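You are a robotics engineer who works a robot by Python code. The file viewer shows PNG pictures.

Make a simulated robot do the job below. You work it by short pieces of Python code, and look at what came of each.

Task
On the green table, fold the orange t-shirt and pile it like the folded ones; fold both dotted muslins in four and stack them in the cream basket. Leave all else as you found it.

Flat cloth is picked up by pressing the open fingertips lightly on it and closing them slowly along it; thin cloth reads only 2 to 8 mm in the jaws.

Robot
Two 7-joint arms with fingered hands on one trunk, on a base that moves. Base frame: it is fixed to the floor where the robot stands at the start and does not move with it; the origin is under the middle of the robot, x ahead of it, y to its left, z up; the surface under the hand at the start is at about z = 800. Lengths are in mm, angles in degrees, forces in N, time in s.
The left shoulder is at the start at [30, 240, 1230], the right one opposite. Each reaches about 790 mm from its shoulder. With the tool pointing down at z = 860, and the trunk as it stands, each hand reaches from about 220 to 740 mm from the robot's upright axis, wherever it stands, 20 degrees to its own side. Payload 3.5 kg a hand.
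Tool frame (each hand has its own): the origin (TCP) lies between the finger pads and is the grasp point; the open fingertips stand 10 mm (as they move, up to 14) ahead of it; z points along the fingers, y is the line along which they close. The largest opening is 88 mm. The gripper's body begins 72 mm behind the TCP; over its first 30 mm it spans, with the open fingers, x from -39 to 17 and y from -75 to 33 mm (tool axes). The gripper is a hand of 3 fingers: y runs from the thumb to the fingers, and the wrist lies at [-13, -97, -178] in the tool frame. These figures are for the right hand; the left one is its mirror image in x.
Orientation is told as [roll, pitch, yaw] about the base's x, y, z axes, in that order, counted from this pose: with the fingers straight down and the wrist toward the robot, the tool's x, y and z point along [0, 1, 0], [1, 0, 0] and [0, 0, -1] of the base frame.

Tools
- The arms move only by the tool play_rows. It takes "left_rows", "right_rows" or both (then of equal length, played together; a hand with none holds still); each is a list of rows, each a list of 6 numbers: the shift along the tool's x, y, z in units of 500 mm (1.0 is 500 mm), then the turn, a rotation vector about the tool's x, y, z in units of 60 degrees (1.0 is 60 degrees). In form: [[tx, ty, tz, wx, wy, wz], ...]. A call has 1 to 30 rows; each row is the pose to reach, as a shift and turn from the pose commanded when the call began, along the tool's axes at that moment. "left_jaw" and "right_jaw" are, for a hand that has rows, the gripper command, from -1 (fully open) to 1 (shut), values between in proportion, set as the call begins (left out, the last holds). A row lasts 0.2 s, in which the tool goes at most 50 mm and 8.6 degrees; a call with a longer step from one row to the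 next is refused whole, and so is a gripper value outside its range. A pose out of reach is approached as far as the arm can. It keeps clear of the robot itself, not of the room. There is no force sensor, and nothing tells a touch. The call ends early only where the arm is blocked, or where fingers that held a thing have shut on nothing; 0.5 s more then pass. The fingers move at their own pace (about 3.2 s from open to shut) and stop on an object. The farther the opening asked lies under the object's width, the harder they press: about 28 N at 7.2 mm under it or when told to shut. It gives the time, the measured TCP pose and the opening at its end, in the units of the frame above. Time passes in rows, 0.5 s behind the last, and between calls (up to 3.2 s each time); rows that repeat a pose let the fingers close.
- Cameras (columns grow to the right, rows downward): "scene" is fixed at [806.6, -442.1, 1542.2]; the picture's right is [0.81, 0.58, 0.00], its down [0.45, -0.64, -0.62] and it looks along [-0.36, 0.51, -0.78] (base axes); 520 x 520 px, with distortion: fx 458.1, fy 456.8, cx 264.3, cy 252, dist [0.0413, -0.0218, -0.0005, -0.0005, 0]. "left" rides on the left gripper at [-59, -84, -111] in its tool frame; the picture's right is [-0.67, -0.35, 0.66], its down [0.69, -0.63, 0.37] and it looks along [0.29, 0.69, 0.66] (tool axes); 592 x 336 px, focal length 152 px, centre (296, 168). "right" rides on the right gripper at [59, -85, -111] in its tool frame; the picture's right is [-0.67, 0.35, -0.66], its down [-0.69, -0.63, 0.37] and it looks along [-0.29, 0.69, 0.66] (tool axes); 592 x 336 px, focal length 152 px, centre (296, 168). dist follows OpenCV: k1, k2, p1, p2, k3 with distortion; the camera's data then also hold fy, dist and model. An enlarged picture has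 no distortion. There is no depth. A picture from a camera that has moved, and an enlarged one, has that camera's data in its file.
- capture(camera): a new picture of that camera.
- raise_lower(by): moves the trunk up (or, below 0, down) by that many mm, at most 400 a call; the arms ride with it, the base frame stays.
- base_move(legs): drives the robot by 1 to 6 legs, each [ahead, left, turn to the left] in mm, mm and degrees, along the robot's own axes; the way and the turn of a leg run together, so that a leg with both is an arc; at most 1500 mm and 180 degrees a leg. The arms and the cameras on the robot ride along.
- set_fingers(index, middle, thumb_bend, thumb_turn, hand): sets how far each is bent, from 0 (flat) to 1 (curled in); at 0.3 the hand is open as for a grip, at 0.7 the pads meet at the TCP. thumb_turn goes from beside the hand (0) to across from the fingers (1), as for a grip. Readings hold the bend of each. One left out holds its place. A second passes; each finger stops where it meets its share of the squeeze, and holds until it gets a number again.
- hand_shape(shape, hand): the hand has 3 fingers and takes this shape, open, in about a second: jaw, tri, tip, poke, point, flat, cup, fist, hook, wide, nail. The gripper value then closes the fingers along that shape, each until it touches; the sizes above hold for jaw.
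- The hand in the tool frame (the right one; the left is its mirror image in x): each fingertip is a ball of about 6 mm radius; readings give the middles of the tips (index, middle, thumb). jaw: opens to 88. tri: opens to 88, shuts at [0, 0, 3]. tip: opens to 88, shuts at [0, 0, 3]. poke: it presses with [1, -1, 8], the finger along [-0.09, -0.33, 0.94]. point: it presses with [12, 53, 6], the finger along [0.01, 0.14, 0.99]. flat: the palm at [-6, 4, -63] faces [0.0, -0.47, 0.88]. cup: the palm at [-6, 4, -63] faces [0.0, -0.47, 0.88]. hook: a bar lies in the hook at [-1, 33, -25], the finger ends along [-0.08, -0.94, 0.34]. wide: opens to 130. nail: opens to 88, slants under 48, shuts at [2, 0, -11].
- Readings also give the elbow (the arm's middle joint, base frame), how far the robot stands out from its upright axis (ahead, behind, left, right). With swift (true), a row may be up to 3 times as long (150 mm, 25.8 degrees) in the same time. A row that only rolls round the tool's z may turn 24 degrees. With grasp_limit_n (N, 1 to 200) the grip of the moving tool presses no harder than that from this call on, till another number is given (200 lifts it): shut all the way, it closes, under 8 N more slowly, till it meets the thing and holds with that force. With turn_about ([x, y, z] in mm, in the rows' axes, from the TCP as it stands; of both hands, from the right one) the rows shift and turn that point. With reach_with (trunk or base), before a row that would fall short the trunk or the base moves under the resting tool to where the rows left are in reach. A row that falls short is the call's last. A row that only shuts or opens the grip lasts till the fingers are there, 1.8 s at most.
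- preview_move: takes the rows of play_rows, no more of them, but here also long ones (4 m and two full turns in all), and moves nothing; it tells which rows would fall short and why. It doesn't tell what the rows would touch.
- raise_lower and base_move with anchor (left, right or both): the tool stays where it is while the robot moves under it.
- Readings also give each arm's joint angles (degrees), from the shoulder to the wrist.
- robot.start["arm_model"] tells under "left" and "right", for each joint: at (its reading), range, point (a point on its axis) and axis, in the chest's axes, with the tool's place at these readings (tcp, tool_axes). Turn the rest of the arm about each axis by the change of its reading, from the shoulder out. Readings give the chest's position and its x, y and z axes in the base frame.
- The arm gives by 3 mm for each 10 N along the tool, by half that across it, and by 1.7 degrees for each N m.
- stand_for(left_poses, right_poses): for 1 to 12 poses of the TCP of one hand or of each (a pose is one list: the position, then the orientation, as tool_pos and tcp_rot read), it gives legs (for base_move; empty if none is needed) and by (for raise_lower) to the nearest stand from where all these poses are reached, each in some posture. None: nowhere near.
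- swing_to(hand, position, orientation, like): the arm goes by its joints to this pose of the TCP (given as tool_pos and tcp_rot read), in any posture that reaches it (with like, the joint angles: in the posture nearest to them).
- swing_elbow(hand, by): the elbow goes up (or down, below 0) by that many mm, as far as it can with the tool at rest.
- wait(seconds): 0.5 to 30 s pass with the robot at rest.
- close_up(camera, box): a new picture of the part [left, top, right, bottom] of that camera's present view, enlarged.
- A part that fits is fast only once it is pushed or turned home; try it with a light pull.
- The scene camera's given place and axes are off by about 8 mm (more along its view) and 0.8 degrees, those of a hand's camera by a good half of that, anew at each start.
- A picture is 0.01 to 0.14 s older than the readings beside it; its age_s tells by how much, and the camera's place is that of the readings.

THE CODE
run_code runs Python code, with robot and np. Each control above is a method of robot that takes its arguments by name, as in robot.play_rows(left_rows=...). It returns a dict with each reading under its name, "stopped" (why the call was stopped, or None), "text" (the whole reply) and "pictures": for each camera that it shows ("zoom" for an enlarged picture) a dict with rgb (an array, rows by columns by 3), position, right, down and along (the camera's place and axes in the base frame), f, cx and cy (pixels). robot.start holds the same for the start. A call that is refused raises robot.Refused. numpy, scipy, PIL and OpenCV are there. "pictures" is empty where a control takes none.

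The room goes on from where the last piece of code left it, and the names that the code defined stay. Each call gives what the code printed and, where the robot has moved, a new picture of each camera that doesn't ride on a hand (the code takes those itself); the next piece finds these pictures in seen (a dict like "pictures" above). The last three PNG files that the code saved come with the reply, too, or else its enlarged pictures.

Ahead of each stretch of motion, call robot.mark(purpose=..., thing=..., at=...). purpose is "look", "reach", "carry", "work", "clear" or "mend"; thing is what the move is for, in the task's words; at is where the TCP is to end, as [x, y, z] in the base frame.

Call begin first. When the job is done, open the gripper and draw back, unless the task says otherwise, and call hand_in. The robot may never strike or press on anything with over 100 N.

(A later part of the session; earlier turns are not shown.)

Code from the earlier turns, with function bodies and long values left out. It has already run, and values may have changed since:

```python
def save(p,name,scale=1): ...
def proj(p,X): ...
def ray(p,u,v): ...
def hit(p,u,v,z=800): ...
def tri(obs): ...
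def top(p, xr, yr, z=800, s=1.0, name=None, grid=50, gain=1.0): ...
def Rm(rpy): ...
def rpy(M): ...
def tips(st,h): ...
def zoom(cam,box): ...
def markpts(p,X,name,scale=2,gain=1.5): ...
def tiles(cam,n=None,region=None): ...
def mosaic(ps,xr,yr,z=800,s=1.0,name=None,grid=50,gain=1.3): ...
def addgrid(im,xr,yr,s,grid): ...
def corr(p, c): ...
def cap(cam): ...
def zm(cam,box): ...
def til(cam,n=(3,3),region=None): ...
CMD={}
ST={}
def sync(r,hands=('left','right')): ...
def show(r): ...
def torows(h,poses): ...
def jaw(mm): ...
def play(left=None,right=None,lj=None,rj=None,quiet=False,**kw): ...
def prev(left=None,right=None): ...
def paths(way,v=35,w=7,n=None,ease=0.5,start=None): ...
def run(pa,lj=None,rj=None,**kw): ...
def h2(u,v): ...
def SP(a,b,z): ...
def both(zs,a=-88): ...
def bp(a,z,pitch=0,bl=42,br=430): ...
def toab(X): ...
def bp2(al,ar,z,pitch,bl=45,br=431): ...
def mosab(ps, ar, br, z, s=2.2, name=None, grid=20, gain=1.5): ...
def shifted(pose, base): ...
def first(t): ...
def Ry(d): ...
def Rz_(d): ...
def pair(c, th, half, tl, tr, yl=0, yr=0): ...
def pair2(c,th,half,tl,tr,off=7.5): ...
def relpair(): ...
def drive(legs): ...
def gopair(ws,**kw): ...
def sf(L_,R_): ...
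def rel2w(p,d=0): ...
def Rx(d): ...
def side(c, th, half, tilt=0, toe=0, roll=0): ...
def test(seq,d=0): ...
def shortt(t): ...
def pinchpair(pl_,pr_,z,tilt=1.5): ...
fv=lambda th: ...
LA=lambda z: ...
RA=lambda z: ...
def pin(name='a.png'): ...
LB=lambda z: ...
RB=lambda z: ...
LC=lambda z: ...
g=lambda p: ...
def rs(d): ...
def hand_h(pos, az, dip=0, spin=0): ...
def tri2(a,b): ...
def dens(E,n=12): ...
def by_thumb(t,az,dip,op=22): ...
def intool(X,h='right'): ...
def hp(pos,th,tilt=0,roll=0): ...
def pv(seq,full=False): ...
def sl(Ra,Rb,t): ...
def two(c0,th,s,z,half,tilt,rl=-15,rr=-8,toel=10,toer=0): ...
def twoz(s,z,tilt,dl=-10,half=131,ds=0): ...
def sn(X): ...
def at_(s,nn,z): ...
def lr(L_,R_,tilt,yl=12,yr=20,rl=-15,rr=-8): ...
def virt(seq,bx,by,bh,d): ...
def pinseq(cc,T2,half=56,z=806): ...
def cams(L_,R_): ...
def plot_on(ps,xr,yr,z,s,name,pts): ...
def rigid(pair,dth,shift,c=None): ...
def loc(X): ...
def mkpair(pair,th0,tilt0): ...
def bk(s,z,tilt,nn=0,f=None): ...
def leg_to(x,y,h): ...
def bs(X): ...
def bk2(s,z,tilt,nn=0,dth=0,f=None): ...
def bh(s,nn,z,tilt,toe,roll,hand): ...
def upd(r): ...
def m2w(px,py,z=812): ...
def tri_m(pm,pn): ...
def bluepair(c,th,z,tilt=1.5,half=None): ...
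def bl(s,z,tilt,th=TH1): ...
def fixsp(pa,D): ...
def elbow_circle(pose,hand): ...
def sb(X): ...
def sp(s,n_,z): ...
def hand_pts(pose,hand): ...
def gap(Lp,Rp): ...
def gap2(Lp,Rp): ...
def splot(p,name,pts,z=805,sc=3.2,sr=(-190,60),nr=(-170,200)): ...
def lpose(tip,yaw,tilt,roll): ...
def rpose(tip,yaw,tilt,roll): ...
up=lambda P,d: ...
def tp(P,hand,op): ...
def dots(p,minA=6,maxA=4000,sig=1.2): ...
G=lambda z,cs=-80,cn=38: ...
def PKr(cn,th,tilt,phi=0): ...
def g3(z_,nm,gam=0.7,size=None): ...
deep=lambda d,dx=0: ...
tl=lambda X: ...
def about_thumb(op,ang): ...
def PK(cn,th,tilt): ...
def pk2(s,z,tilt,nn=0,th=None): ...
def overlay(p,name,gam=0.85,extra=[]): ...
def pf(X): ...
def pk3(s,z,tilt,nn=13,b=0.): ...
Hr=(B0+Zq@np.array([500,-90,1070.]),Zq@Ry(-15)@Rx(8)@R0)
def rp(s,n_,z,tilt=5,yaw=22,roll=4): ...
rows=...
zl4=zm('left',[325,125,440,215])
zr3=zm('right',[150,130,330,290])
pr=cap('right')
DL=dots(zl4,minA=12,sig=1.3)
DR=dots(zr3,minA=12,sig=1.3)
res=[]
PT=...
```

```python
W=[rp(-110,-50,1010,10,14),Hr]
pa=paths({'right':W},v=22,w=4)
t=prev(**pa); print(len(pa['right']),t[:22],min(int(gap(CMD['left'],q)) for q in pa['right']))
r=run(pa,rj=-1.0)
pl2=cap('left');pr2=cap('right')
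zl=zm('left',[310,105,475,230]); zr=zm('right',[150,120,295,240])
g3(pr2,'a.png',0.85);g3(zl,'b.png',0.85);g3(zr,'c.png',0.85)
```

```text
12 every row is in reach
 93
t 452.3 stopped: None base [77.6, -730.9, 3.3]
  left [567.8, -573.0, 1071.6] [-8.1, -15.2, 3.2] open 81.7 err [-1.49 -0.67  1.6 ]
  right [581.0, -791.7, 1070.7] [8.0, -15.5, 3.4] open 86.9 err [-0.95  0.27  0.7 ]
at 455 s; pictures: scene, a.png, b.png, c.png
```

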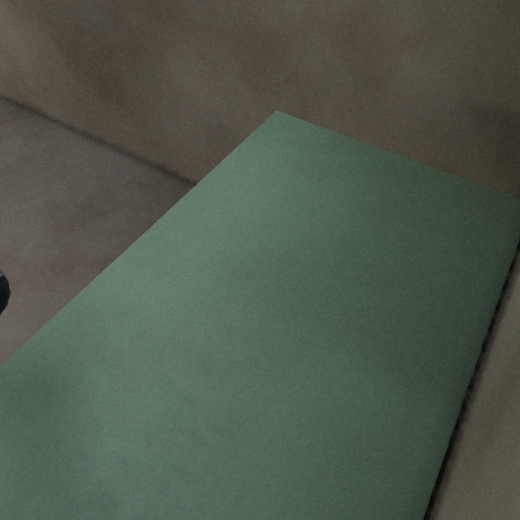

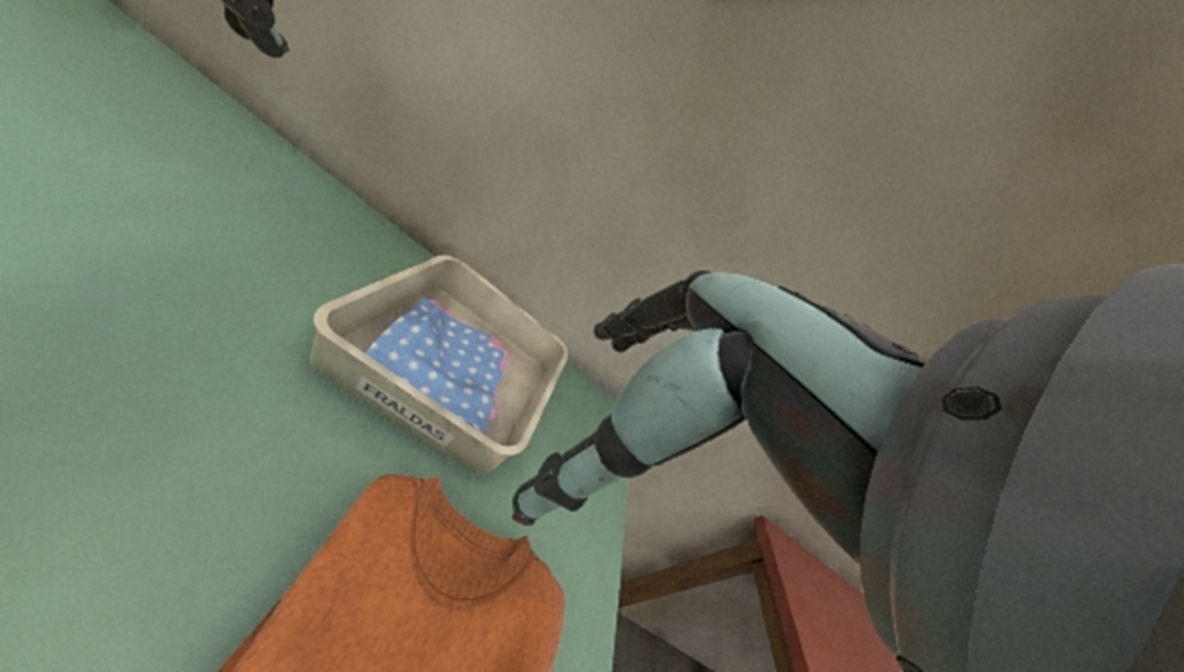

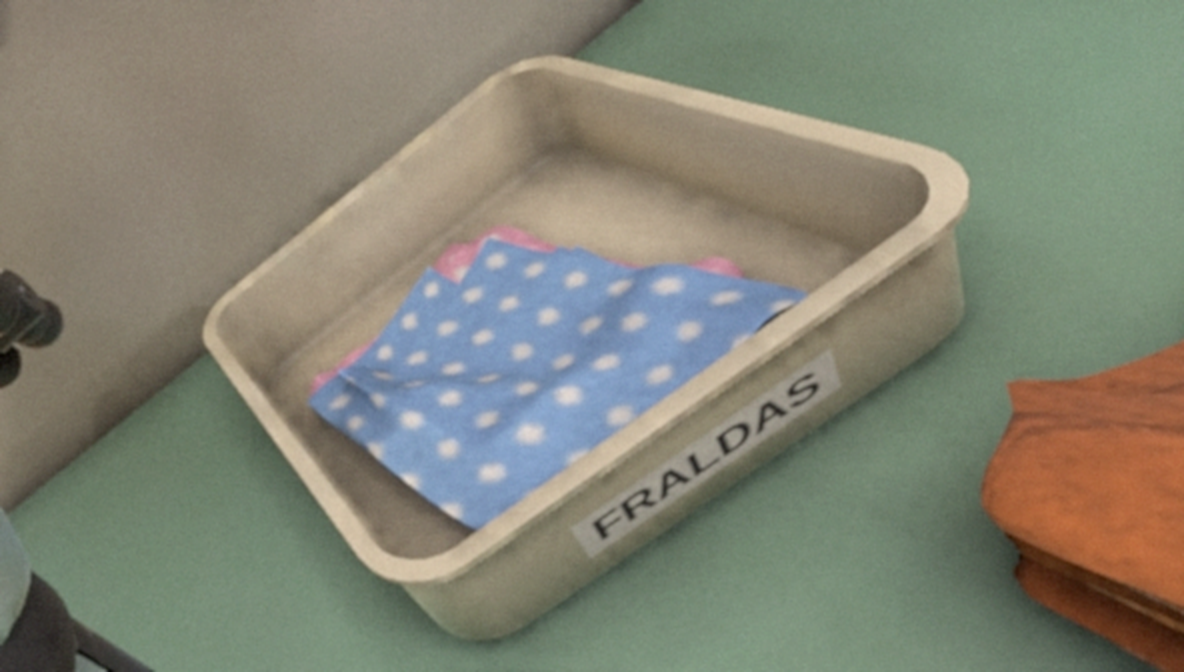

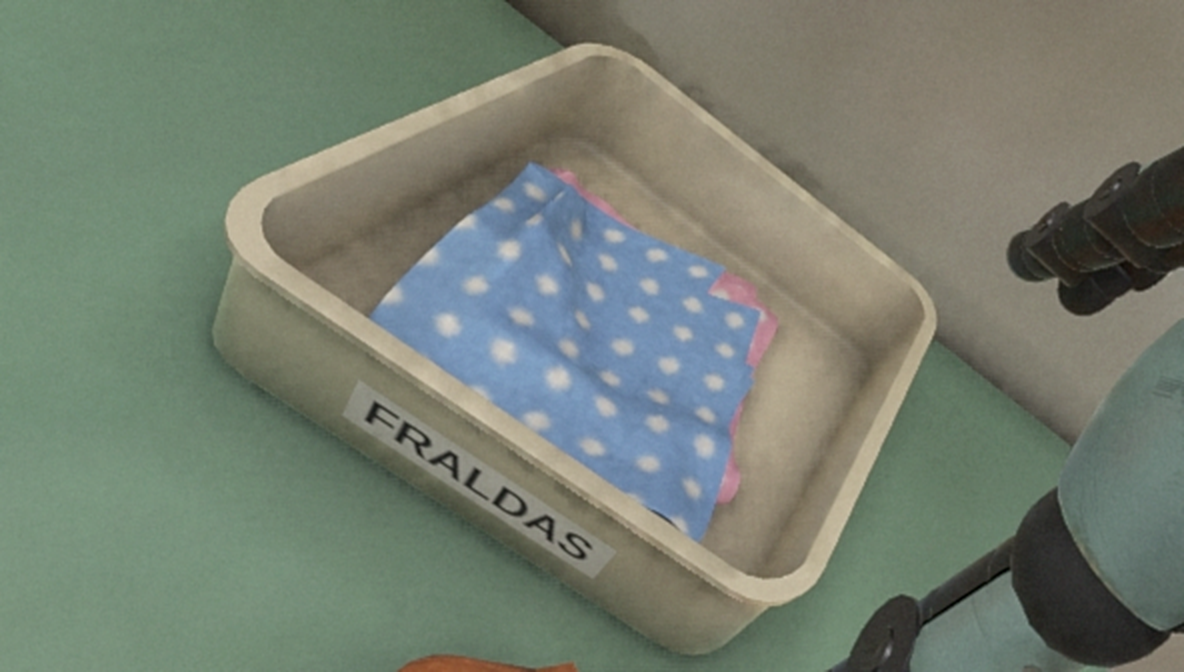

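Request:
hand_in()

```text
Handed in.
```

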